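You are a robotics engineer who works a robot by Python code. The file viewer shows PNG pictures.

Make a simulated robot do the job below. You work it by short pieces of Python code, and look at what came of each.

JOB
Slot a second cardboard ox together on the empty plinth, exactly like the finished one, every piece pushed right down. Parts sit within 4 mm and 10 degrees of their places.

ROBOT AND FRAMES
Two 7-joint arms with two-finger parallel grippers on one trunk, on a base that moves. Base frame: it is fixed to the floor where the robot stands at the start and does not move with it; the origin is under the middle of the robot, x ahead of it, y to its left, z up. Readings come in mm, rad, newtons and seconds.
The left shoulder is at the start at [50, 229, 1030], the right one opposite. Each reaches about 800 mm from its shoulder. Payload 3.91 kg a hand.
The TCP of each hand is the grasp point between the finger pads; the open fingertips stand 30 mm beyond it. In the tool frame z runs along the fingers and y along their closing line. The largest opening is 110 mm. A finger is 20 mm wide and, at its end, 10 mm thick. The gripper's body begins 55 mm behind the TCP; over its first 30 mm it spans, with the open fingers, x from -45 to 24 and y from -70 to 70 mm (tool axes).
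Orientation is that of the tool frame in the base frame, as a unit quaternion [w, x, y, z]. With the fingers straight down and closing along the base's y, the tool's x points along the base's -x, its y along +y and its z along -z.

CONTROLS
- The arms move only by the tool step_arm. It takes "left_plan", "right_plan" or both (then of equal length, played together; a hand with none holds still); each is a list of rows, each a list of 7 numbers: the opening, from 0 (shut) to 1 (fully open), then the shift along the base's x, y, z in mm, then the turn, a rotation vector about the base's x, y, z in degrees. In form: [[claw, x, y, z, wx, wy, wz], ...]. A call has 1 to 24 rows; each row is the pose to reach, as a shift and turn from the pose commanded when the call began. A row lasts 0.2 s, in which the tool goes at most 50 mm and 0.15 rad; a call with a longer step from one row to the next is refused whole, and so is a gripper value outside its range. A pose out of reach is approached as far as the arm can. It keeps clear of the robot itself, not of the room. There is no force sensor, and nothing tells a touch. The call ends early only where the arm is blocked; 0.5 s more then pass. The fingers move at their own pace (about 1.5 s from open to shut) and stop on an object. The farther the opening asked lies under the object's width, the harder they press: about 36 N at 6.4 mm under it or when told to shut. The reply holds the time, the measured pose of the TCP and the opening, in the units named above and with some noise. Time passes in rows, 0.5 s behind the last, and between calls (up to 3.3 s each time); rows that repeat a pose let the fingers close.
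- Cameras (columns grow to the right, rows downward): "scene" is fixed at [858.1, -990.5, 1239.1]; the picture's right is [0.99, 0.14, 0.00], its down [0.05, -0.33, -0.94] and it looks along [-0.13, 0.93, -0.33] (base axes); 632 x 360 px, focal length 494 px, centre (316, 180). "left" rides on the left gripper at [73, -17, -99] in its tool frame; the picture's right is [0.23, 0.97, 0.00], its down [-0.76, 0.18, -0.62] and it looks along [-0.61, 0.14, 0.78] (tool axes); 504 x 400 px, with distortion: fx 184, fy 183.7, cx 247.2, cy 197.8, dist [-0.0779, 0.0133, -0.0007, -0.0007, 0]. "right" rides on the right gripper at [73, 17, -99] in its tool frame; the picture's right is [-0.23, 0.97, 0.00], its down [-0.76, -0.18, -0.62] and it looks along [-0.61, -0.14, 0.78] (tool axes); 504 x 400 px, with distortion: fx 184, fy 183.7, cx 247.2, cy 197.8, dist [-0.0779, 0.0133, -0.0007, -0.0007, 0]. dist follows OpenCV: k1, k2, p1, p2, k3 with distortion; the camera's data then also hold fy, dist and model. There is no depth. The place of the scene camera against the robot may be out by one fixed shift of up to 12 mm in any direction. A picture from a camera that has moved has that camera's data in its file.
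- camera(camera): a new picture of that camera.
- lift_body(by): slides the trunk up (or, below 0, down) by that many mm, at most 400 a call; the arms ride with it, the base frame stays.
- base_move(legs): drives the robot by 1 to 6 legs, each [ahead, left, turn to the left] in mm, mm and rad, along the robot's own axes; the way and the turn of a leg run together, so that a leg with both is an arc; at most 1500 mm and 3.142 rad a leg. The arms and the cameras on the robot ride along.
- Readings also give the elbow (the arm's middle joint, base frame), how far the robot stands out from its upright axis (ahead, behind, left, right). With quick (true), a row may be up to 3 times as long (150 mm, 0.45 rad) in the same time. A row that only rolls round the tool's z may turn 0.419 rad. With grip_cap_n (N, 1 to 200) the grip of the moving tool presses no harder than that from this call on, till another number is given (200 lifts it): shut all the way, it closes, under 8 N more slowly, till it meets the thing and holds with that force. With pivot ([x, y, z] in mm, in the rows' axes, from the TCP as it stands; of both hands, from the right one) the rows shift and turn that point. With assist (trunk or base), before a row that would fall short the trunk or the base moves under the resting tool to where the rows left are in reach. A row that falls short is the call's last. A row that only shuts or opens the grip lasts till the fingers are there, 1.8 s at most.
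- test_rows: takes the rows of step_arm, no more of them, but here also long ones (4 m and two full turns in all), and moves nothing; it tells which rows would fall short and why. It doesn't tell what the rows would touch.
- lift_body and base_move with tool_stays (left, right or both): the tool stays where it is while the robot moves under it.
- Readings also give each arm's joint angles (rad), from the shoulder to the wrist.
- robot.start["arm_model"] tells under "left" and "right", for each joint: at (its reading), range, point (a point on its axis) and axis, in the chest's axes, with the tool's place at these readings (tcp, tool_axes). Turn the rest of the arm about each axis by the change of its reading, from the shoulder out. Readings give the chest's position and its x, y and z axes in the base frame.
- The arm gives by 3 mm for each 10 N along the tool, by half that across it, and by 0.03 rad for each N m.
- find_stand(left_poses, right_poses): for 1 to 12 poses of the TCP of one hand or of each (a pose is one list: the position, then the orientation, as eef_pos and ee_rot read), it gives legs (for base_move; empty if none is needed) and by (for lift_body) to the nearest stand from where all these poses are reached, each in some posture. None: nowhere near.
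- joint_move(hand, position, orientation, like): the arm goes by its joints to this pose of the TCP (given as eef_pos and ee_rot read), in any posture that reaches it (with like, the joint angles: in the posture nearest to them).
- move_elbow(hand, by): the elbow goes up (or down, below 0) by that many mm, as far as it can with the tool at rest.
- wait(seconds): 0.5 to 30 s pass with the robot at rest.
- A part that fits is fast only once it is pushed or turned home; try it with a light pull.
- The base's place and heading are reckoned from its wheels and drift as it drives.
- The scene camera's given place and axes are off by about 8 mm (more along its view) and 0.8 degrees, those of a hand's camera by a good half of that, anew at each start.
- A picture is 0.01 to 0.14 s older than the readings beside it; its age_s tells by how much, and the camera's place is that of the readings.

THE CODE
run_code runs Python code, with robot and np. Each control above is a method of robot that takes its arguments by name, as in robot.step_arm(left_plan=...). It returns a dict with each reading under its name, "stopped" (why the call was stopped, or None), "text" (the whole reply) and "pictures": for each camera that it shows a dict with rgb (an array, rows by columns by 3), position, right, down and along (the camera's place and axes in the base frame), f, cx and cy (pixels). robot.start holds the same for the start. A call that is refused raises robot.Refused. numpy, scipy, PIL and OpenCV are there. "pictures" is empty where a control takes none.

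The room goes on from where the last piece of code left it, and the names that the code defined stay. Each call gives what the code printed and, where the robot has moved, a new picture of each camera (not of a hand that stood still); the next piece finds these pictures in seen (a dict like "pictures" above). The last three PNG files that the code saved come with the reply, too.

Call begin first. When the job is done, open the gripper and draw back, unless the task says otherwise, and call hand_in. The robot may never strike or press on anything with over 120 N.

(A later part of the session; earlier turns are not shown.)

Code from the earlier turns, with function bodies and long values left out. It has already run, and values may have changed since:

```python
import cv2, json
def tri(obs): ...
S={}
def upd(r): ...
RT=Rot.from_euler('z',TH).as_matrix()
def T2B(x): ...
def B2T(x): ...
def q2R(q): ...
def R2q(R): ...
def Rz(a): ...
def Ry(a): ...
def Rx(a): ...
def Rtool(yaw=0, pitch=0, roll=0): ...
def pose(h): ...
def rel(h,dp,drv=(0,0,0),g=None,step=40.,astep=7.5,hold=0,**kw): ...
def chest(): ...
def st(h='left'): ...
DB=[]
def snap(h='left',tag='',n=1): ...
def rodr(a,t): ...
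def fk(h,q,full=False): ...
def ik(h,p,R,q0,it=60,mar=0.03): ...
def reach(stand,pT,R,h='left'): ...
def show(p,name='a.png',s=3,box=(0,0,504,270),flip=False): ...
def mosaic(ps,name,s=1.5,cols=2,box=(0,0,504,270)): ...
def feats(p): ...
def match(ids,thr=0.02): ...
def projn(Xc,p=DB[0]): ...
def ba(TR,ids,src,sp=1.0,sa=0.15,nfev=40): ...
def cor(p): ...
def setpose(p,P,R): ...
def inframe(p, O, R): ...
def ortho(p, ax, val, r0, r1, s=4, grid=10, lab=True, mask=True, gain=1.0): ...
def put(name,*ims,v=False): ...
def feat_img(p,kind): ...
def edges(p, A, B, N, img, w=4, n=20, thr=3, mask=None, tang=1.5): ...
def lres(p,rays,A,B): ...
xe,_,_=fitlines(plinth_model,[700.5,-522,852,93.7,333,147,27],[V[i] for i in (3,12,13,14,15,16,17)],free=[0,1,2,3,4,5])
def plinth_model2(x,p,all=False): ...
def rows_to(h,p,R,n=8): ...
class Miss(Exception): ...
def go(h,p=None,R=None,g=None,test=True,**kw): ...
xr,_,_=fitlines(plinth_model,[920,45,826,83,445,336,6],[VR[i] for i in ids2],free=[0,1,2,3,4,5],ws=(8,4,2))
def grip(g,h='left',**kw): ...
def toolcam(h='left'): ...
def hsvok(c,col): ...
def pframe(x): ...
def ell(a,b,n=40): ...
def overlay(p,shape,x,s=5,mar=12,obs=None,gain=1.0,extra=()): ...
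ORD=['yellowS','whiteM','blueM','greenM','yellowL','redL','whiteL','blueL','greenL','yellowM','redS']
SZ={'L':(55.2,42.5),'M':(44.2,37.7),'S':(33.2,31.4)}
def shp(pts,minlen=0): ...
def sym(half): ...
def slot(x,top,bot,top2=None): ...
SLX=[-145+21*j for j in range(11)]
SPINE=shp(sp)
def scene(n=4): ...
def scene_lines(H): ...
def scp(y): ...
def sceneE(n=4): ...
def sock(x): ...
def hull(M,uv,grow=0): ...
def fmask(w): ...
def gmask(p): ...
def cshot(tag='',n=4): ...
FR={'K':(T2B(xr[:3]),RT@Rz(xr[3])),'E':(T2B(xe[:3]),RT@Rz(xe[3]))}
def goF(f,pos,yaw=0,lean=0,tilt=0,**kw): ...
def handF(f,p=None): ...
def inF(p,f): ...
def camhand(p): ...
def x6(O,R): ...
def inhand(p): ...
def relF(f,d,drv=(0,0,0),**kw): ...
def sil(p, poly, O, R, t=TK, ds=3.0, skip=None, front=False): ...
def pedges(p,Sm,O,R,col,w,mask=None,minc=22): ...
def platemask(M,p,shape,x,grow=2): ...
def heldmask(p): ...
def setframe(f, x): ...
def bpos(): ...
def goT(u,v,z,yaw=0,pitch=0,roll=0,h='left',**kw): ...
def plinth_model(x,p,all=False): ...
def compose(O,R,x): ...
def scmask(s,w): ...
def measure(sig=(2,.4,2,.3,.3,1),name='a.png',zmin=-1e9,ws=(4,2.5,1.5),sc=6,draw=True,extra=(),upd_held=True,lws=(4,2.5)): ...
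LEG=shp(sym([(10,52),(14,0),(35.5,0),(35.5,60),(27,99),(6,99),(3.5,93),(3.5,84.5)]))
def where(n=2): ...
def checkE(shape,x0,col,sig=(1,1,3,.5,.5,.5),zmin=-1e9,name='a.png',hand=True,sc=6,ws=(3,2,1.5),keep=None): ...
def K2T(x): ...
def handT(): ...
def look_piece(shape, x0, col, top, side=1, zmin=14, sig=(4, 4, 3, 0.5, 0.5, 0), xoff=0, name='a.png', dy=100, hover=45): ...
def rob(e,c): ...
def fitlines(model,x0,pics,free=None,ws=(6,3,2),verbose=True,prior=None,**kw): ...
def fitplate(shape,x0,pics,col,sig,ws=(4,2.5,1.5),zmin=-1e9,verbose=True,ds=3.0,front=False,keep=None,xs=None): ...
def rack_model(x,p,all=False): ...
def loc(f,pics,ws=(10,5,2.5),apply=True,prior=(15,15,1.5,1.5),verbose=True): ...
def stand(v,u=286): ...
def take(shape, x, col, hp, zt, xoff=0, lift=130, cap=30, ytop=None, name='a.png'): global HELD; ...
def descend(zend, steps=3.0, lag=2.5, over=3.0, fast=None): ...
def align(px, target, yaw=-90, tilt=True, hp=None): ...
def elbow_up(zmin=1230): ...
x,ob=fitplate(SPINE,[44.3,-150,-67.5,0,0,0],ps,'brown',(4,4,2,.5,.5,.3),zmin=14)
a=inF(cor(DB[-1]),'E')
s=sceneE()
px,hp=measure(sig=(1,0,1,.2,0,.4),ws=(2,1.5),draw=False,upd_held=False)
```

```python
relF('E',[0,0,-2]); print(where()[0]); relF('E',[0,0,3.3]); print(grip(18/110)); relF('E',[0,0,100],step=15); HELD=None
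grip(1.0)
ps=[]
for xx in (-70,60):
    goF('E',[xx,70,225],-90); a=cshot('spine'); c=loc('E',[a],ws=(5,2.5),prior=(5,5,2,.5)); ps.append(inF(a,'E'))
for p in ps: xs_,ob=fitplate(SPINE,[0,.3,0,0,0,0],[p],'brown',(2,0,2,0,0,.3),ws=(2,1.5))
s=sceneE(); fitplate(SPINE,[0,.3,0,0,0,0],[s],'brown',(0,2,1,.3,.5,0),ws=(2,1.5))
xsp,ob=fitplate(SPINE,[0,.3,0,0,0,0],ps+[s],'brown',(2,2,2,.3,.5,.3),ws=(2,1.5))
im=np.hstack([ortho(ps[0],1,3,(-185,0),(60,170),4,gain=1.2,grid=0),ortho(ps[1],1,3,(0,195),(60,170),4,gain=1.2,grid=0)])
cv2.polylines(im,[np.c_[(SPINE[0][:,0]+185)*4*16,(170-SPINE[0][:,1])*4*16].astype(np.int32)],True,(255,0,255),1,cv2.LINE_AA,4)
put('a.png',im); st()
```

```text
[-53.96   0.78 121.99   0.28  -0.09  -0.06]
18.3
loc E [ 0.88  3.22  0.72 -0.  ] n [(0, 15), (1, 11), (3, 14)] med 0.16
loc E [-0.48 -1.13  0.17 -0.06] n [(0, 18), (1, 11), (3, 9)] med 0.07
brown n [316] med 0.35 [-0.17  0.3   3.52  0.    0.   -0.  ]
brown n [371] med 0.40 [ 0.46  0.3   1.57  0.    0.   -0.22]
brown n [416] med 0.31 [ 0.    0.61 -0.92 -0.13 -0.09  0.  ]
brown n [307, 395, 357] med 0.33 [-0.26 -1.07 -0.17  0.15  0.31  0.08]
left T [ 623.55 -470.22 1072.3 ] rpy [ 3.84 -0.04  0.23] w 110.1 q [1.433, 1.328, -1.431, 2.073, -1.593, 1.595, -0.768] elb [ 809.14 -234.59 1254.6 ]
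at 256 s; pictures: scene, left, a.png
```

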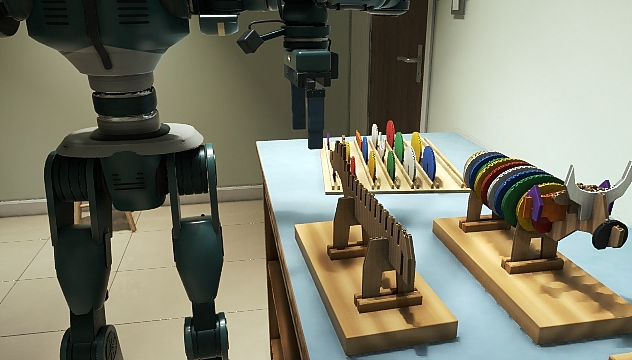

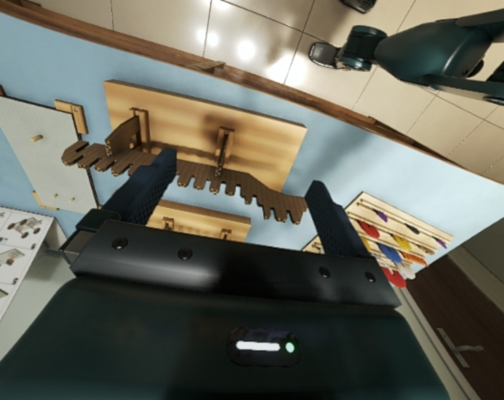

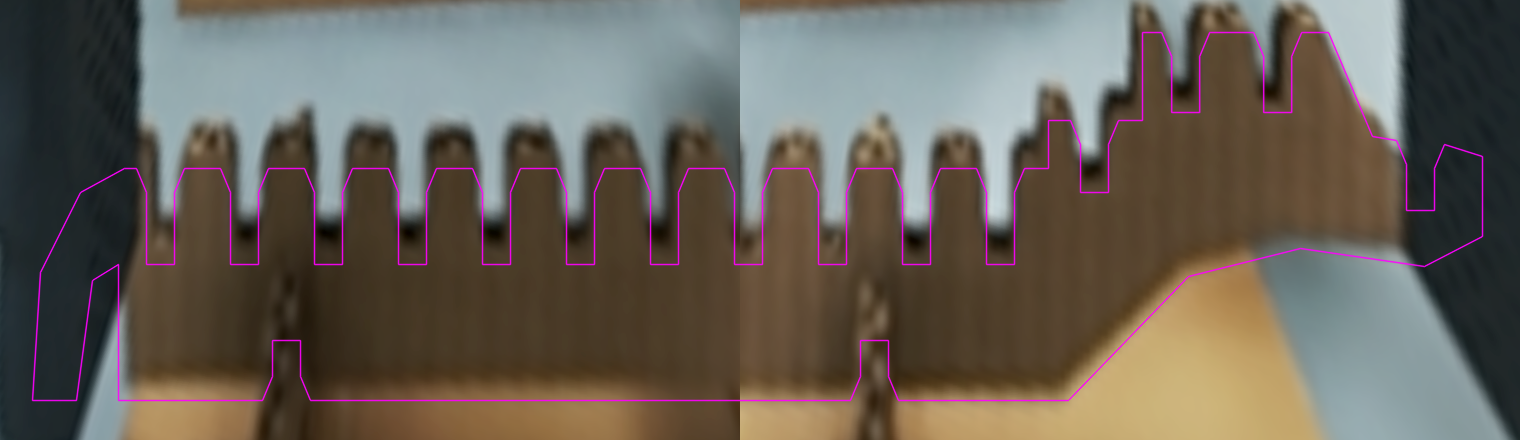

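```python
def disc(k,cut=0.87):
    a,b=SZ[k[-1]];t0=np.arcsin(cut);t=np.linspace(-t0,np.pi+t0,33)
    P=[(a*np.cos(q),b*np.sin(q)) for q in t]+[(-6,-cut*b),(-3.5,-cut*b+6),(-3.5,0),(3.5,0),(3.5,-cut*b+6),(6,-cut*b)]
    return shp(P)
ROWY=[150.4,104.3,58.1,12.0,-34.2,-80.4]
RP={'redS':(-142.2,1),'yellowS':(0,1),'yellowM':(-142.2,2),'blueM':(0,2),'greenM':(-142.2,3),'whiteM':(142.3,3),'whiteL':(-142.2,4),'greenL':(0,4),'redL':(142.3,4),'blueL':(-142.2,5),'yellowL':(0,5)}
def to_rack(kx,ky):
    t=K2T([kx,ky,0]); du=t[0]-515; dv=min(280,np.sqrt(max(525**2-du**2,60**2)))
    hT=handT()
    if hT[2]<1095: rel('left',[0,0,1100-hT[2]])
    grip(30/110); elbow_up()
    stand(t[1]+50+dv); elbow_up()
    hT=handT(); goT((hT[0]+t[0]-80)/2,(hT[1]+t[1])/2,1090,45); elbow_up()
def fetch_disc(k):
    kx,row=RP[k];ky=ROWY[row];a,b=SZ[k[-1]];zc=0.87*b+1.2
    to_rack(kx,ky)
    x,hp=look_piece(disc(k),[kx,ky,zc,0,0,0],k[:-1],zc+b,side=1 if row>2 else -1,sig=(3,3,1.5,.5,.5,0),dy=80,hover=55)
    st(); return x,hp
x,hp=fetch_disc('redS')
```

```text
stand [287.2  253.68 -90.19]
loc K [ 0.64 -0.75  0.    0.39] n [(1, 38), (2, 27)] med 0.12
red n [57, 53] med 0.16 [-141.49  105.1    26.41    0.1     0.14    0.  ]
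hand [-142.96  106.78  113.69   -0.45   -0.12    0.28]
left T [787.94 -85.72 939.7 ] rpy [82.23  0.34 -0.13] w 30.2 q [1.1, 1.593, -1.552, 1.777, -1.66, 1.122, 0.065] elb [ 818.43  183.87 1260.3 ]
at 267 s; pictures: scene, right, left, a.png
```

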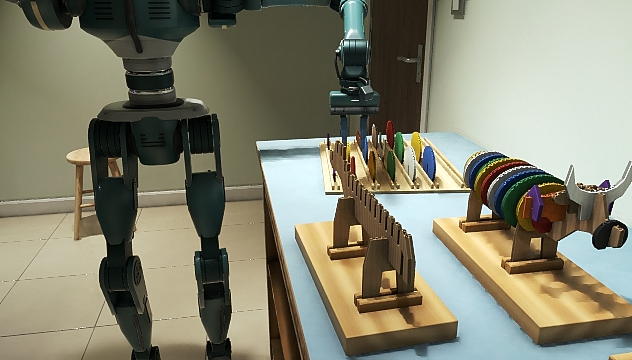

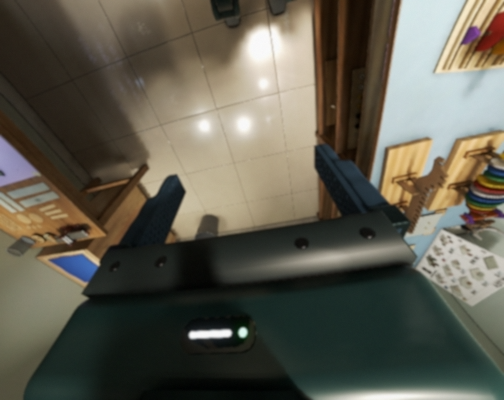

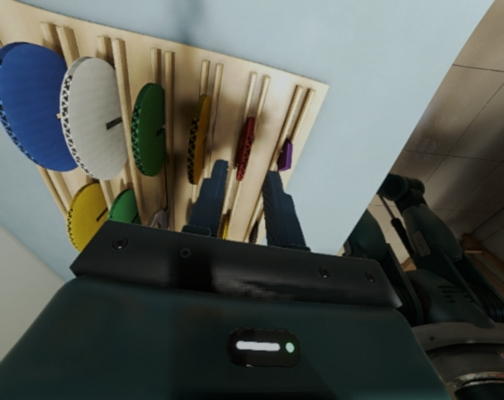

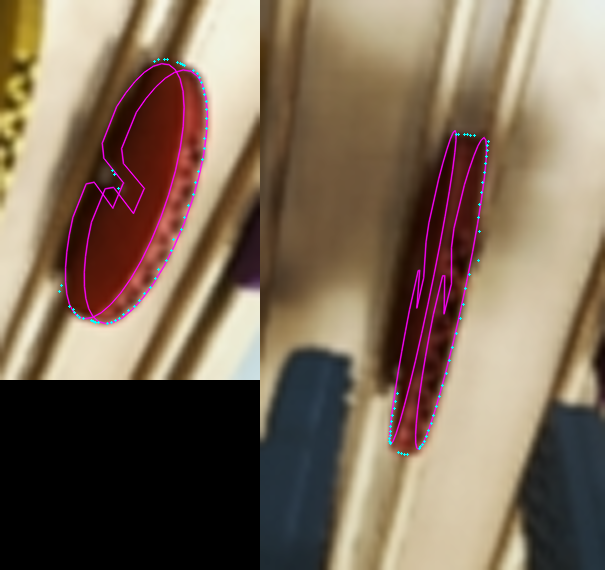

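```python
def take(shape,x,col,hp,zt,xoff=0,lift=130,cap=30,name=None,zmin=14):
    global HELD
    relF('K',[x[0]+xoff-hp[0],x[1]-hp[1],0],[0,0,-hp[3]])
    relF('K',[0,0,zt-hp[2]],step=15)
    c=inF(cshot('pick'),'K'); hc=x6(*camhand(c))
    xc,ob=fitplate(shape,x[:6],[c],col,(.7,3,.3,0,0,0),ws=(4,2.5,1.5),zmin=zmin,verbose=False)
    dy=xc[1]-hc[1]; print('at grip',hc,'piece',xc[:3],'n',len(ob[0][3]))
    if abs(dy)>5: raise Miss('off centre')
    if abs(dy)>0.6: relF('K',[0,dy,0])
    w=grip(0,grip_cap_n=cap)
    if not 3.5<w<7: raise Miss('bad grip %s'%w)
    HELD=dict(shape=shape,col=col,x=np.array([xc[0]-hc[0],0,xc[2]-hc[2],0,0,0.]))
    relF('K',[0,0,24],step=8); relF('K',[0,0,lift-24],step=30); e=cshot('held'); print('held',HELD['x'],e['w'])
    if name: put(name,overlay(c,shape,xc,4,mar=25),overlay(inhand(e),shape,HELD['x'],4,mar=25))
def E2T(x):
    O,R=FR['E'];Ot,Rt=FR['T'];return Rt.T@(O+R@np.array(x,float)-Ot)
def to_plinth(xs,zc=1130,yaw=-90,ys=0):
    hT=handT()
    if hT[2]<zc-5: rel('left',[0,0,zc-hT[2]])
    b=bpos(); t=E2T([xs,ys,0])
    goT(t[0]+30,b[1]-400,zc,93.7+yaw); elbow_up()
    stand(t[1]+430); elbow_up()
    goF('E',[xs,ys,zc-847-10],yaw); loc('E',[cshot('place')])
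k='redS'; a_,b_=SZ['S']
take(disc(k),x,'red',hp,x[2]+b_-13+30)
to_plinth(65)
goF('E',[65,0,175-HELD['x'][2]],-90); st()
px,hp=measure(sig=(1.5,0,1,0,0,.5),ws=(3,2,1.5),name='a.png',sc=6)
```

```text
at grip [-139.16  104.75   74.18    0.32   -0.04    0.33] piece [-140.88  105.18   26.47] n 55
held [ -1.72   0.   -47.71   0.     0.     0.  ] 5.2
stand [292.17 -24.03 -89.55]
loc E [ 1.8   1.74 -0.17  0.06] n [(0, 15), (1, 9), (2, 42), (3, 35)] med 0.05
left T [ 695.47 -459.14 1070.9 ] rpy [ 4.2   0.25 -0.07] w 5.2 q [1.162, 1.26, -1.107, 1.772, -1.672, 1.663, -1.033] elb [ 814.61 -182.93 1235.6 ]
loc E [-0.58 -0.87 -0.3  -0.12] n [(0, 15), (1, 8), (2, 42), (3, 33)] med 0.05
red n [43, 73] med 0.47 [ -1.73   0.   -47.45   0.     0.     0.09]
hand [ 65.95   1.63 223.96 -89.88   0.01   0.28] read [ 66.1    1.74 224.59 -89.94  -0.07   0.25] 
piece [ 65.95   3.59 176.51 -89.88   0.01   0.37]
at 283 s; pictures: scene, right, left, a.png
```

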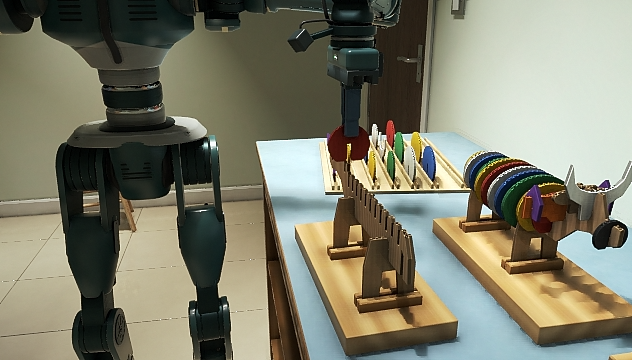

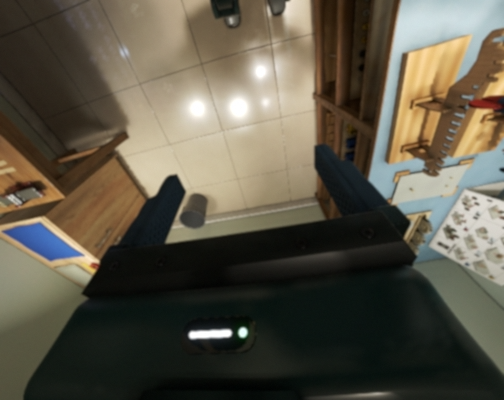

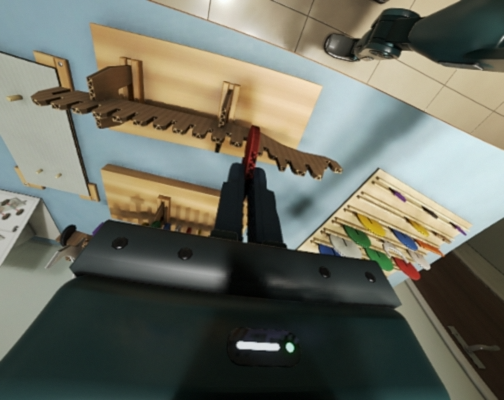

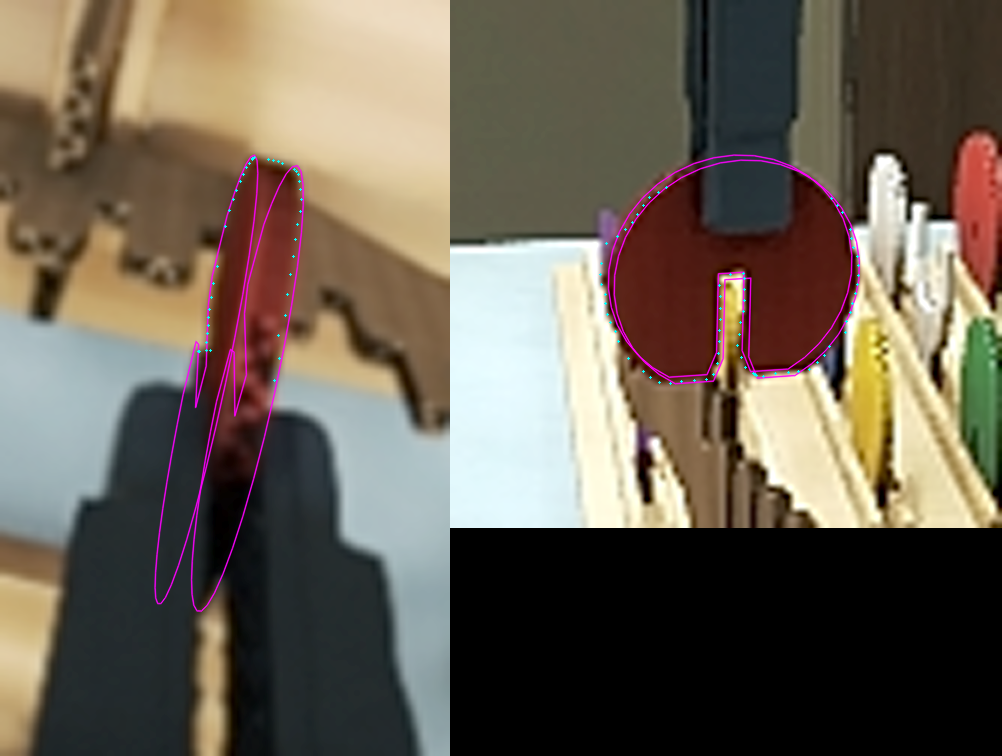

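```python
YS=0.45
def settle(target,yaw=-90,tol=0.6,n=3,px=None,hp=None,**kw):
    for i in range(n):
        if px is None: px,hp=measure(**kw)
        err=np.hypot(px[0]-target[0],px[1]-target[1]); ang=max(abs(px[3]-yaw),abs(px[4]),abs(px[5]))
        if err<tol and ang<0.6: break
        align(px,target,yaw,tilt=ang>0.45,hp=hp); 
        if i==n-1: break
        px=None
    return px,hp
px,hp=settle((65,YS),px=px,hp=hp,sig=(1,0,.5,0,0,.3),ws=(2,1.5),draw=False)
h,z=descend(172,steps=4,over=0)
a=inF(cor(DB[-1]),'E'); s=sceneE(); p_=compose(h[:3],pframe(h)[1],HELD['x'])
put('a.png',overlay(a,HELD['shape'],p_,6,mar=25,gain=1.3),overlay(s,HELD['shape'],p_,6,mar=20,gain=1.2))
```

```text
align [-0.95 -3.14  0.  ] [-0.  0. -0.]
loc E [ 0.04  1.13 -0.05  0.02] n [(0, 15), (1, 8), (2, 42), (3, 34)] med 0.04
red n [42, 74] med 0.31 [ -1.83   0.   -47.44   0.     0.     0.09]
hand [ 65.13  -2.17 223.55 -89.91  -0.05   0.27] read [ 65.52  -2.65 224.34 -89.96  -0.07   0.25] 
piece [ 65.09  -0.12 176.12 -89.91  -0.05   0.36]
start [ 65.16  -2.16 223.54 -89.91  -0.05   0.27]
219.5/219.5(65.1,-2.1) 215.5/215.3(64.2,-1.9) 211.5/211.3(64.5,-0.8) 207.5/206.6(64.3,-1.2) 203.5/202.5(65.3,-1.5) 199.5/198.5(64.1,-2.3) 195.5/194.6(65.2,-2.4) 191.5/190.5(65.5,-1.5) 187.5/185.8(64.8,-2.7) 183.5/182.7(65.1,-1.7) 179.5/178.5(65.2,-1.9) 175.5/174.4(64.9,-1.8) 172.0/171.3(65.3,-2.1)
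end [ 65.28  -2.05 171.29 -89.92   0.07   0.35] w 5.2 short by -0.7
at 298 s; pictures: scene, left, a.png
```

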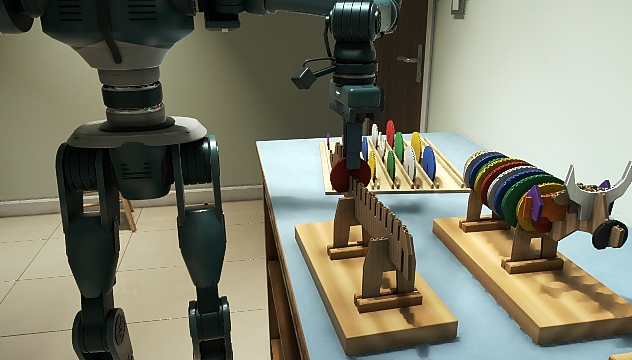

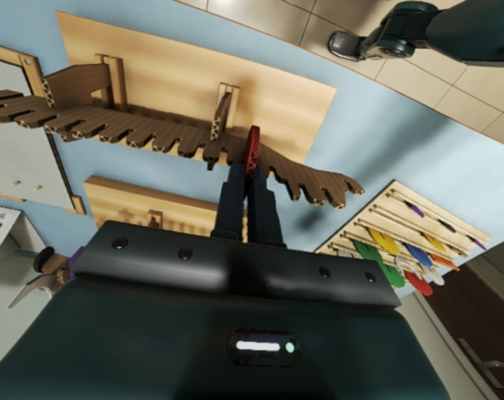

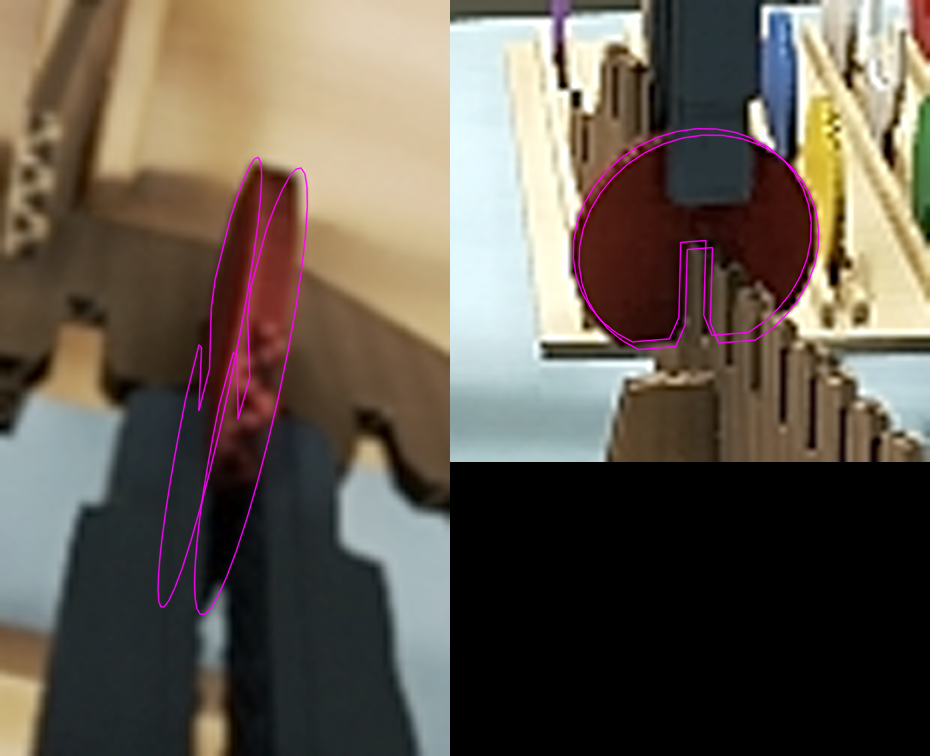

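```python
print(grip(9.5/110)); upd(robot.wait(seconds=0.5)); relF('E',[0,0,25],step=10); HELD=None
x=checkE(disc(k),[65,YS,103.5,-90,0,0],'red',sig=(1,1,3,.5,1,.5),ws=(4,2.5,1.5))
```

```text
8.6
red n [63, 48] med 0.19 [ 64.64   0.92 103.33 -89.93   0.81  -0.  ]
at 301 s; pictures: scene, left, a.png
```

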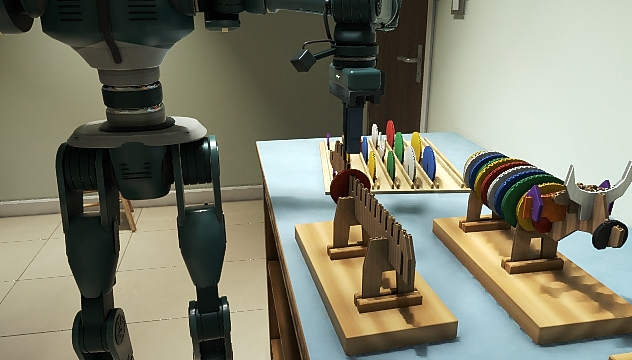

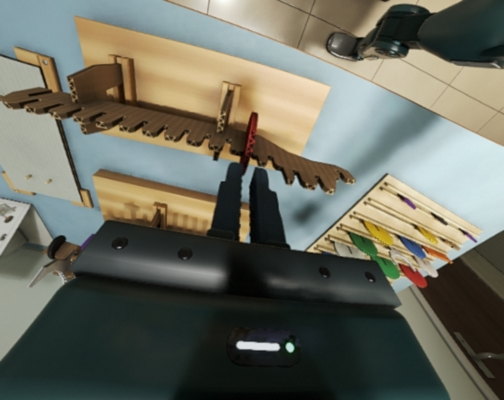

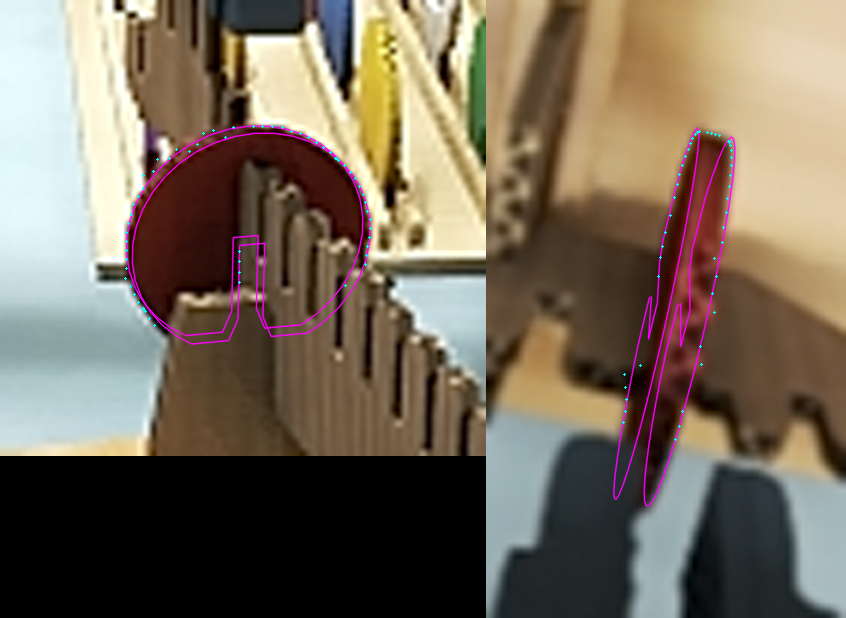

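```python
PLACED={'redS':x}
def small(im,f=0.6): return cv2.resize(im,None,fx=f,fy=f,interpolation=cv2.INTER_AREA)
def get_disc(k):
    a_,b_=SZ[k[-1]]; depth={'S':11,'M':12,'L':14}[k[-1]]
    x,hp=fetch_disc(k); kx,row=RP[k]
    if abs(x[0]-kx)>4 or abs(x[1]-ROWY[row])>4 or abs(x[2]-0.87*b_)>3.5: raise Miss('piece not where expected')
    take(disc(k),x,k[:-1],hp,x[2]+b_-depth+30)
def put_disc(k,name='b.png'):
    global HELD
    a_,b_=SZ[k[-1]]; xs=SLX[ORD.index(k)]-0.1; ys=0.6-0.0023*xs
    to_plinth(xs)
    goF('E',[xs,ys+HELD['x'][0],128+0.87*b_+9-HELD['x'][2]],-90)
    h0=HELD['x'].copy()
    px,hp=measure(sig=(1.5,0,1,0,0,.5),ws=(3,2,1.5),draw=False)
    if np.abs(HELD['x']-h0).max()>3: raise Miss('in-hand pose differs')
    px,hp=settle((xs,ys),px=px,hp=hp,sig=(1,0,.5,0,0,.3),ws=(2,1.5),draw=False)
    ims=[overlay(inframe(sceneE(1),*pframe(hp)),HELD['shape'],HELD['x'],4,mar=14)]
    zend=max(103.8-HELD['x'][2]+0.3,161)
    h,z=descend(zend,steps=5,over=0,lag=2)
    if h[2]-zend>2: raise Miss('snag')
    grip(10/110); upd(robot.wait(seconds=0.5)); relF('E',[0,0,30],step=8); HELD=None
    a=cshot('chk'); loc('E',[a],ws=(4,2.5),prior=(5,5,2,.5),verbose=False); ps=[sceneE(),inF(a,'E')]
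    x,ob=fitplate(disc(k),[xs,ys,103.5,-90,0,0],ps,k[:-1],(1,1,3,.5,1,.5),ws=(4,2.5,1.5)); PLACED[k]=x
    put(name,*ims,*[overlay(p,disc(k),x,4,obs=o[3],mar=16,gain=1.2) for p,o in zip(ps,ob)])
    if abs(x[2]-103.5)>1.5: raise Miss('not seated?')
get_disc('yellowM'); put_disc('yellowM')
```

```text
stand [292.29 239.51 -90.3 ]
loc K [ 1.27 -5.69  0.    0.16] n [(1, 43), (2, 33)] med 0.09
yellow n [55, 52] med 0.15 [-142.24   57.38   34.54    0.22    0.4     0.  ]
hand [-140.51   58.06  127.48    0.09   -0.35    0.33]
left T [840.82 -88.01 953.2 ] rpy [82.87  0.35 -0.29] w 29.5 q [0.806, 1.635, -1.265, 1.656, -1.571, 1.107, -0.101] elb [ 827.85  179.83 1275.  ]
at grip [-144.78   57.99   90.5    -0.41   -0.42    0.19] piece [-141.32   57.39   34.63] n 57
held [  3.45   0.   -55.87   0.     0.     0.  ] 5.2
stand [283.8  -48.39 -89.83]
loc E [ 2.47  2.38  0.18 -0.05] n [(0, 16), (1, 16), (2, 42), (3, 35)] med 0.05
loc E [ 0.32 -0.7   0.91  0.02] n [(0, 14), (1, 10), (2, 42), (3, 32)] med 0.06
yellow n [43, 94] med 0.27 [  3.73   0.   -57.37   0.     0.    -0.02]
hand [ 42.96   5.31 225.13 -90.02  -0.09   0.14] read [ 43.03   4.3  224.78 -90.03  -0.09   0.13] 
piece [ 42.87   1.72 167.76 -90.02  -0.09   0.12]
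align [ 1.03 -1.22  0.  ] [-0. -0.  0.]
loc E [ 0.   -0.29 -0.76  0.03] n [(0, 14), (1, 10), (2, 42), (3, 33)] med 0.05
yellow n [44, 91] med 0.26 [  4.18   0.   -57.24   0.     0.    -0.08]
hand [ 43.91   4.49 225.71 -90.01  -0.09   0.1 ] read [ 43.89   3.73 226.1  -90.06  -0.09   0.13] 
piece [ 43.82   0.41 168.46 -90.01  -0.09   0.02]
start [ 43.67   3.9  225.96 -90.02  -0.09   0.11]
221.0/220.9(43.7,3.9) 216.0/215.7(43.7,4.1) 211.0/211.4(44.0,3.7) 206.0/206.9(43.8,3.8) 201.0/201.8(43.8,3.9) 196.0/196.8(42.9,4.3) 191.0/191.2(42.9,4.2) 186.0/186.0(43.0,4.5) 181.0/180.4(43.1,4.1) 176.0/174.9(43.0,4.4) 171.0/170.2(42.4,3.3) 166.0/165.5(42.6,3.6) 161.3/161.2(42.6,3.6)
end [ 42.64   3.6  161.18 -90.08  -0.12   0.09] w 5.2 short by -0.2
yellow n [59, 41] med 0.22 [ 44.24   0.21 102.94 -89.96   0.55  -0.11]
at 343 s; pictures: scene, right, left, a.png, b.png
```

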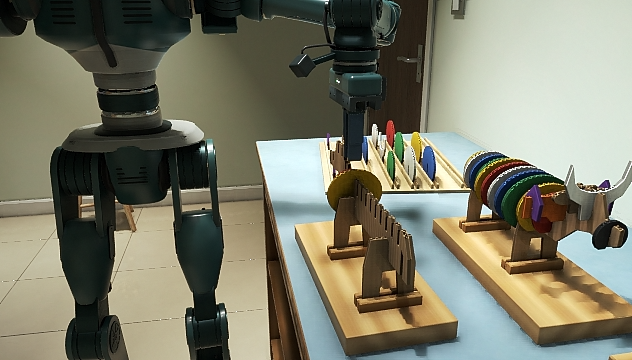

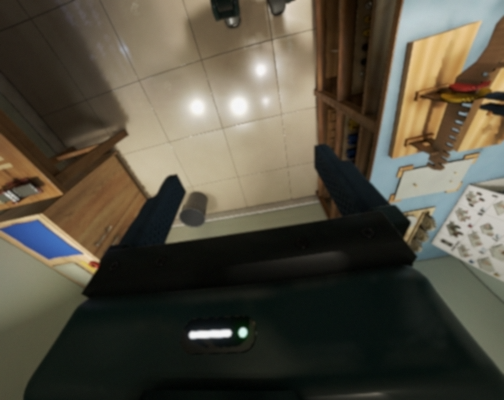

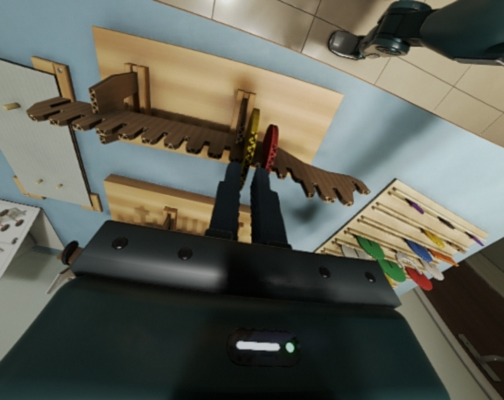

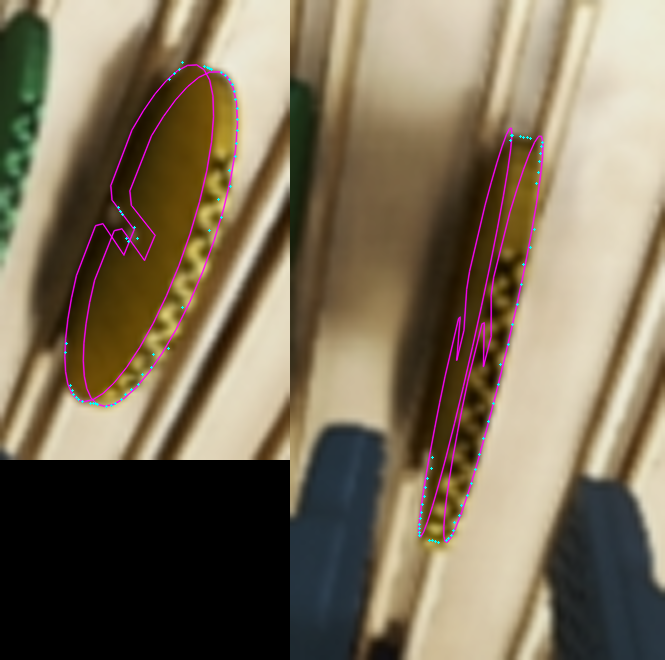

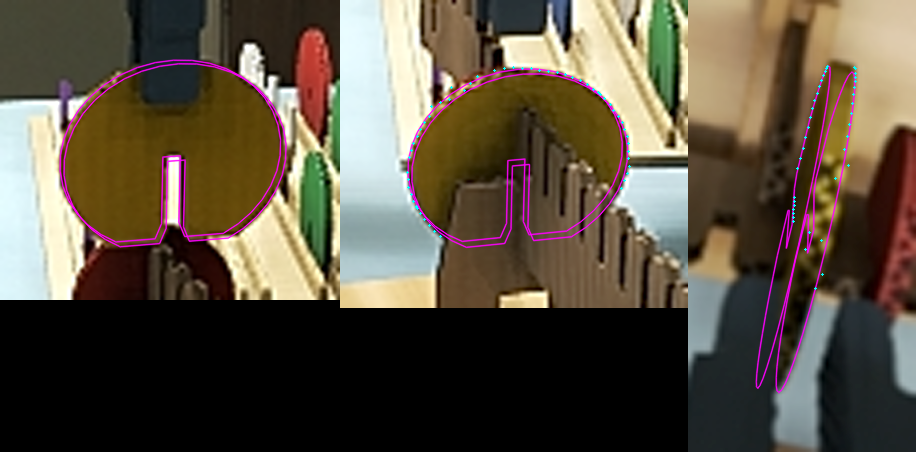

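```python
def descend(zend,steps=3.0,lag=2.5,over=3.0,xy=None,cb=None):
    h,c=where(); z=h[2]; log=[]; tot=np.zeros(2)
    if xy is None: xy=h[:2].copy()
    while z>zend-over+0.3:
        d=min(steps,z-(zend-over)); e=xy-h[:2]; e=np.where(np.abs(e)>0.6,e*0.7,0); e=np.clip(tot+e,-1.5,1.5)-tot; tot+=e
        relF('E',[e[0],e[1],-d]); z-=d; h,c=where(); log.append('%.0f:%+.1f(%.1f,%.1f)'%(z,h[2]-z,h[0]-xy[0],h[1]-xy[1]))
        if h[2]-z>lag: break
        if cb is not None and cb(h): break
    print(' '.join(log)); print('end',h,'w',S['left_gripper_width'],'short by %.1f'%(h[2]-zend))
    return h,z
def measure(sig=(2,.4,2,.3,.3,1),name='a.png',zmin=-1e9,ws=(4,2.5,1.5),sc=6,draw=True,extra=(),upd_held=True,lws=(4,2.5)):
    a=cshot('place'); loc('E',[a],ws=lws,prior=(5,5,1,.5),verbose=False); aE=inF(a,'E'); HO,HR=camhand(aE)
    s=inframe(sceneE(),HO,HR); s['mask']=scmask(s,a['w']); h=inhand(a)
    x0=np.array(HELD['x']);x0[[1,3,4]]=0
    hx,ob=fitplate(HELD['shape'],x0,[h,s],HELD['col'],sig,ws=ws,zmin=zmin-HO[2])
    if upd_held: HELD['x']=hx[:6]
    px=compose(HO,HR,hx); print(' piece',px)
    if draw:
        ex=[(X-HO)@HR for X in extra]
        put(name,overlay(h,HELD['shape'],hx,sc,obs=ob[0][3],mar=25,extra=ex,gain=1.3),overlay(s,HELD['shape'],hx,sc,obs=ob[1][3],mar=25,extra=ex,gain=1.2))
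    return px,x6(HO,HR)
def put_disc(k,name='b.png'):
    global HELD
    a_,b_=SZ[k[-1]]; xs=SLX[ORD.index(k)]-0.1; ys=0.6-0.0023*xs
    to_plinth(xs)
    goF('E',[xs,ys+HELD['x'][0],128+0.87*b_+9-HELD['x'][2]],-90)
    h0=HELD['x'].copy()
    px,hp=measure(sig=(1.5,0,1,0,0,.5),ws=(3,2,1.5),draw=False)
    if np.abs(HELD['x']-h0).max()>3: raise Miss('in-hand pose differs')
    px,hp=settle((xs,ys),px=px,hp=hp,sig=(1,0,.5,0,0,.3),ws=(2,1.5),draw=False)
    ims=[overlay(inframe(sceneE(1),*pframe(where()[0])),HELD['shape'],HELD['x'],4,mar=14)]
    zend=max(103.8-HELD['x'][2]+0.3,161)
    h,z=descend(zend,steps=5,over=0,lag=2,xy=np.array([xs,ys])+hp[:2]-px[:2])
    if h[2]-zend>2: raise Miss('snag')
    if -110<xs<30 and k[-1]=='L':
        relF('E',[0,0,-(h[2]-zend)-2.3]); h2=where()[0]; print('pushed: centre z %.1f'%(h2[2]+HELD['x'][2])); relF('E',[0,0,1.5])
    grip(10/110); upd(robot.wait(seconds=0.5)); relF('E',[0,0,30],step=8); HELD=None
    a=cshot('chk'); loc('E',[a],ws=(4,2.5),prior=(5,5,2,.5),verbose=False); ps=[sceneE(),inF(a,'E')]
    x,ob=fitplate(disc(k),[xs,ys,103.5,-90,0,0],ps,k[:-1],(1,1,3,.5,1,.5),ws=(4,2.5,1.5)); PLACED[k]=x
    put(name,*ims,*[overlay(p,disc(k),x,4,obs=o[3],mar=16,gain=1.2) for p,o in zip(ps,ob)])
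    if abs(x[2]-103.5)>1.5: raise Miss('not seated?')
get_disc('greenL'); put_disc('greenL')
```

```text
elbow 1215.6 -> 1261.0
stand [291.85 214.99 -90.09]
loc K [-14.74   3.63   0.    -0.17] n [(0, 23), (2, 34)] med 0.06
green n [81, 0] med 0.19 [ -1.49 -31.16  38.14   0.03  -0.51   0.  ]
hand [ -7.17 -44.72 132.79   0.06   0.14   0.08]
left T [953.09  40.47 960.4 ] rpy [82.55  0.07  0.09] w 30.6 q [1.45, 1.876, -1.923, 1.302, -1.396, 1.133, -0.756] elb [ 776.17  250.77 1274.9 ]
Traceback (most recent call last):
  File "code55", line 8, in get_disc
    take(disc(k),x,k[:-1],hp,x[2]+b_-depth+30)
    ~~~~^^^^^^^^^^^^^^^^^^^^^^^^^^^^^^^^^^^^^^
  File "code52", line 7, in take
    xc,ob=fitplate(shape,x[:6],[c],col,(.7,3,.3,0,0,0),ws=(4,2.5,1.5),zmin=zmin,verbose=False)
          ~~~~~~~~^^^^^^^^^^^^^^^^^^^^^^^^^^^^^^^^^^^^^^^^^^^^^^^^^^^^^^^^^^^^^^^^^^^^^^^^^^^^
  File "code42", line 39, in fitplate
    x[fr]=least_squares(res,x[fr]+1e-3*sig[fr],x_scale=sig[fr]).x
          ~~~~~~~~~~~~~^^^^^^^^^^^^^^^^^^^^^^^^^^^^^^^^^^^^^^^^
  File "code42", line 37, in res
    r=np.concatenate([np.sum((proj(p,O+(L*[z[6],1,z[7]])@R.T)-e)*n,1) for p,L,n,e in obs if len(e)])
ValueError: need at least one array to concatenate
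at 356 s; pictures: scene, right, left, a.png
```

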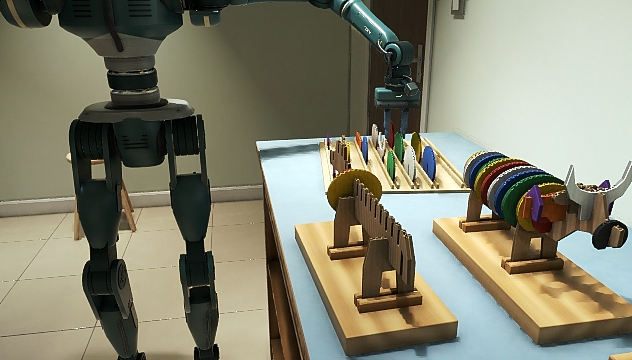

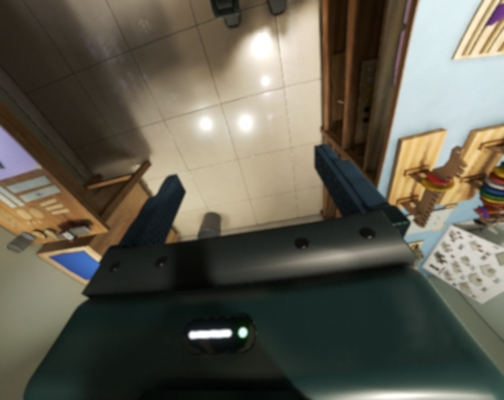

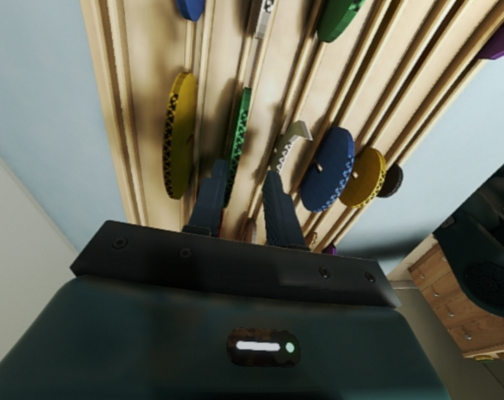

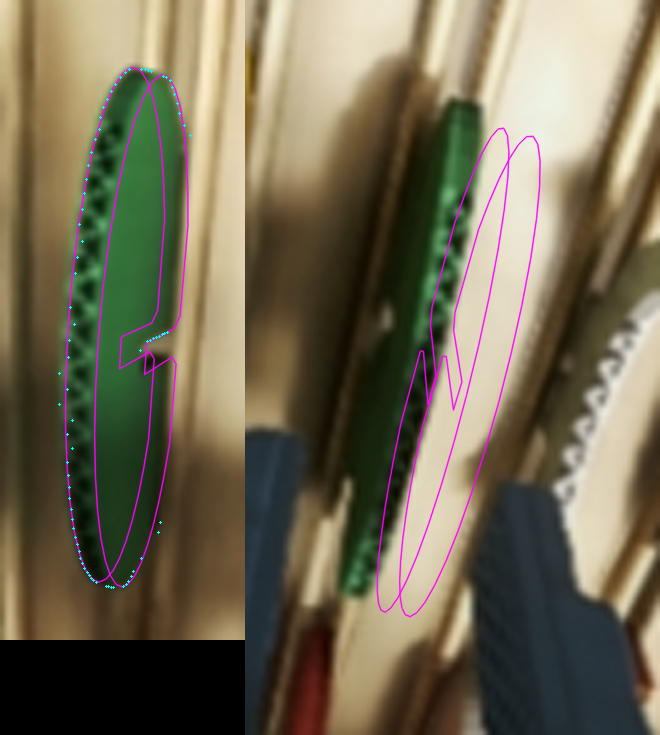

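```python
for p in DB[-4:]:
    print(p['id'],p['tag'],'age',p['age_s'],'handK',handF('K',p)[:3],'cam-tcp',p['tR'].T@(p['position']-p['tp']),'base',p['base'],'chest',p['chest'][0],np.degrees(np.arctan2(p['chest'][1][1,0],p['chest'][1][0,0])).round(2))
c=cshot('dbg'); print(handF('K'),S['robot x, y, heading'],chest()[0],c['tR'].T@(DB[-1]['position']-c['tp']))
put('a.png',cv2.resize(c['rgb'][60:240,170:330],None,fx=4,fy=4,interpolation=cv2.INTER_CUBIC),cv2.resize(DB[-3]['rgb'][0:260],None,fx=1.6,fy=1.6))
```

```text
155 chk age 0.023 handK [-592.41  163.64  211.48] cam-tcp [ 74.15 -17.   -98.8 ] base [289.1, 31.5, -1.249] chest [ 290.8   35.9 1265.9] -71.5
156 pick age 0.045 handK [ 37.24  48.96 190.06] cam-tcp [ 72.65 -16.11 -97.93] base [170.6, 283.7, -1.256] chest [ 169.3  284.3 1270.6] -71.94
157 pick age 0.036 handK [ -0.68 -43.43 133.52] cam-tcp [ 74.39 -16.33 -98.33] base [170.6, 283.7, -1.256] chest [ 170.4  285.  1272.7] -71.94
158 pick age 0.041 handK [  6.91 -27.12  97.91] cam-tcp [ 72.29 -15.39 -98.03] base [170.6, 283.7, -1.256] chest [ 169.7  285.4 1272.9] -71.94
[  6.89 -27.24  97.91   0.01   0.09   0.07] [170.6, 283.7, -1.256] [ 169.8  285.4 1272.9] [ 72.31 -15.49 -98.03]
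at 357 s; pictures: scene, a.png
```

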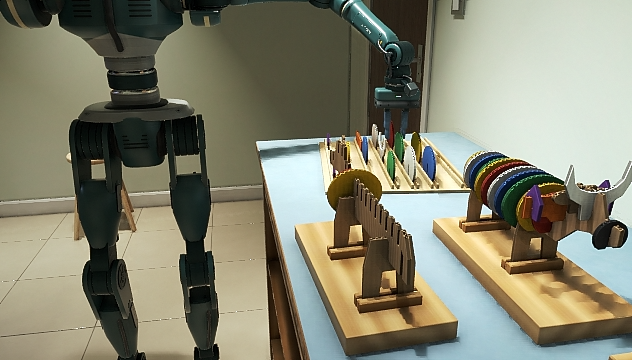

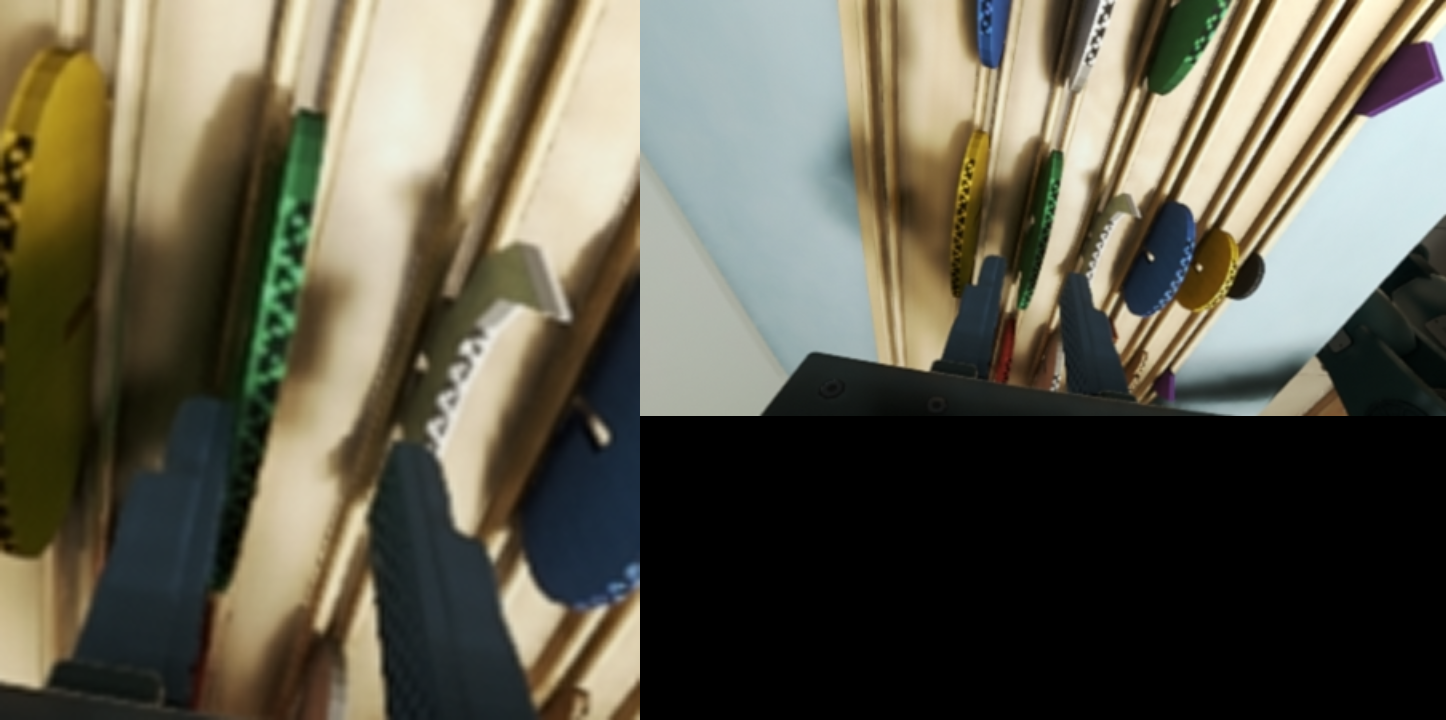

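```python
for k_ in FR: print(k_,np.abs(FR[k_][1].T@FR[k_][1]-np.eye(3)).max(),B2T(FR[k_][0]))
def yawR(R): return Rz(np.degrees(np.arctan2(R[1,0]-R[0,1],R[0,0]+R[1,1])))
def setframe(f,x):
    O,R=FR[f];O2=O+R@x[:3];dR=Rz(x[3])
    for k in FR:
        o,r=FR[k];n=O2+dR@(o-O)
        if k!=f: n[2]=o[2]
        FR[k]=(n,yawR(dR@r))
rel('left',[0,0,50],step=12)
FR={'K':(T2B(xr[:3]),RT@Rz(xr[3])),'E':(T2B(xe[:3]),RT@Rz(xe[3])),'T':(np.zeros(3),RT.copy())}
loc('K',[cor(DB[156]),cor(DB[157])],ws=(12,6,2.5)); loc('K',[cor(DB[156]),cor(DB[157])],ws=(6,2.5))
a,b=inF(cor(DB[156]),'K'),inF(cor(DB[157]),'K'); c=inF(cshot('pick'),'K')
x,ob=fitplate(disc('greenL'),[0,-34.2,38,0,0,0],[a,b,c],'green',(3,3,1.5,.5,.5,0),zmin=14)
hp=x6(*camhand(c)); print(hp,handF('K'))
put('a.png',*[overlay(p,disc('greenL'),x,4,obs=o[3]) for p,o in zip((a,b,c),ob)])
```

```text
K 0.26842858650653145 [914.95  46.15 825.8 ]
E 0.2653995180502049 [ 682.7  -565.22  846.96]
T 0.2672945469552934 [-113.98   -6.23    0.  ]
loc K [ 3.42 -1.05  0.    0.45] n [(0, 24), (2, 34), (2, 35)] med 0.14
loc K [ 0. -0.  0.  0.] n [(0, 24), (2, 34), (2, 35)] med 0.14
green n [79, 74, 52] med 0.17 [ -0.32 -34.4   37.73   0.19   0.45   0.  ]
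[  3.09 -21.98 148.39   0.11   0.11   0.07] [  3.14 -22.23 148.61   0.02   0.09   0.07]
at 359 s; pictures: scene, left, a.png
```

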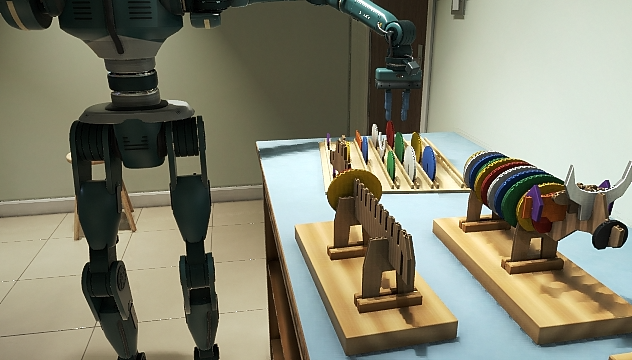

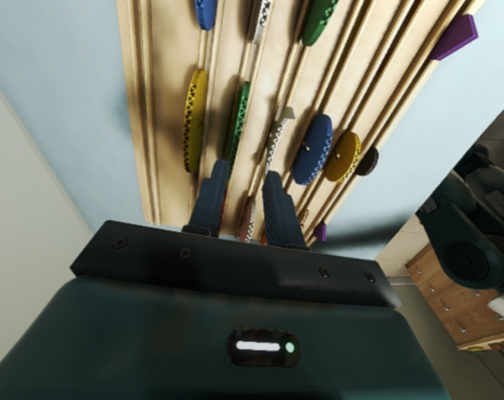

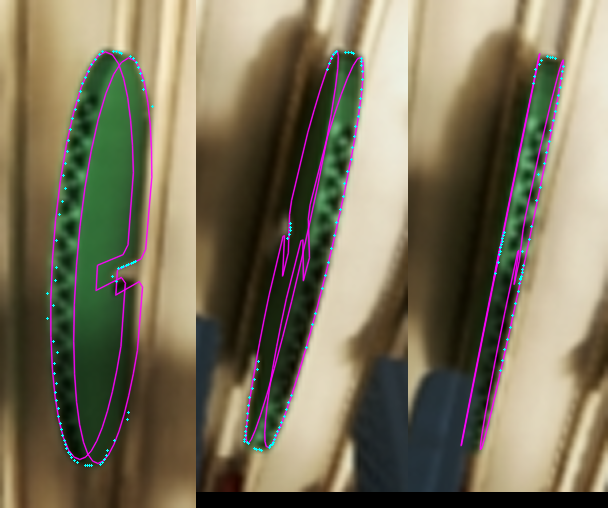

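```python
def look_piece(shape,x0,col,top,side=1,zmin=14,sig=(4,4,3,.5,.5,0),xoff=0,name='a.png',dy=100,hover=45,nmin=20):
    goF('K',[x0[0]+20,x0[1]+side*dy,max(top+110,165)],0); a0=cshot('pick'); loc('K',[a0])
    goF('K',[x0[0]+xoff,x0[1],top+hover],0); b0=cshot('pick')
    a,b=inF(a0,'K'),inF(b0,'K')
    x,ob=fitplate(shape,x0,[a,b],col,sig,zmin=zmin)
    put(name,overlay(a,shape,x,3,obs=ob[0][3]),overlay(b,shape,x,3,obs=ob[1][3],mar=20))
    hp=x6(*camhand(b))
    if min(len(o[3]) for o in ob)<nmin or np.abs(hp[:2]-[x0[0]+xoff,x0[1]]).max()>6: raise Miss('poor fit at the rack')
    return x,hp
take(disc('greenL'),x,'green',hp,x[2]+42.5-14+30); put_disc('greenL')
```

```text
at grip [ -0.48 -34.11  97.07   0.04   0.11   0.05] piece [  0.1  -34.5   37.82] n 61
held [  0.57   0.   -59.24   0.     0.     0.  ] 5.3
stand [282.41 -66.45 -89.89]
loc E [-0.91  1.3   0.01  0.28] n [(0, 15), (1, 15), (2, 42), (3, 34)] med 0.04
green n [51, 110] med 0.31 [ -0.39   0.   -58.84   0.     0.    -0.22]
 piece [ 24.43   0.87 175.33 -89.96   0.34  -0.28]
align [-1.53 -0.32  0.  ] [ 0.  0. -0.]
green n [50, 114] med 0.32 [ -0.2    0.   -59.03   0.     0.    -0.32]
 piece [ 23.91   1.71 176.01 -89.95   0.32  -0.4 ]
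align [-1.01 -1.17  0.  ] [ 0.  0. -0.]
green n [55, 113] med 0.33 [ -0.53   0.   -58.9    0.     0.    -0.44]
 piece [ 22.67   0.56 175.69 -89.96   0.32  -0.45]
230:+0.0(-0.0,0.2) 225:-0.1(0.6,-0.1) 220:-0.1(-0.2,-0.1) 215:+0.1(-0.6,0.1) 210:+0.1(0.7,-0.3) 205:-0.1(0.5,0.6) 200:-0.0(0.4,1.5) 195:-0.4(0.2,0.1) 190:-0.1(0.3,0.9) 185:-0.1(1.2,0.6) 180:-0.2(0.0,-0.3) 175:-0.2(0.3,-0.2) 170:+0.5(0.2,-0.1) 165:+0.2(-0.8,0.3) 163:-0.3(-0.7,0.2)
end [ 21.87   0.29 162.71 -89.98   0.25  -0.12] w 5.3 short by -0.3
pushed: centre z 102.2
green n [99, 54] med 0.28 [ 22.93   0.04 102.8  -90.07  -0.28  -0.13]
at 398 s; pictures: scene, right, left, b.png
```

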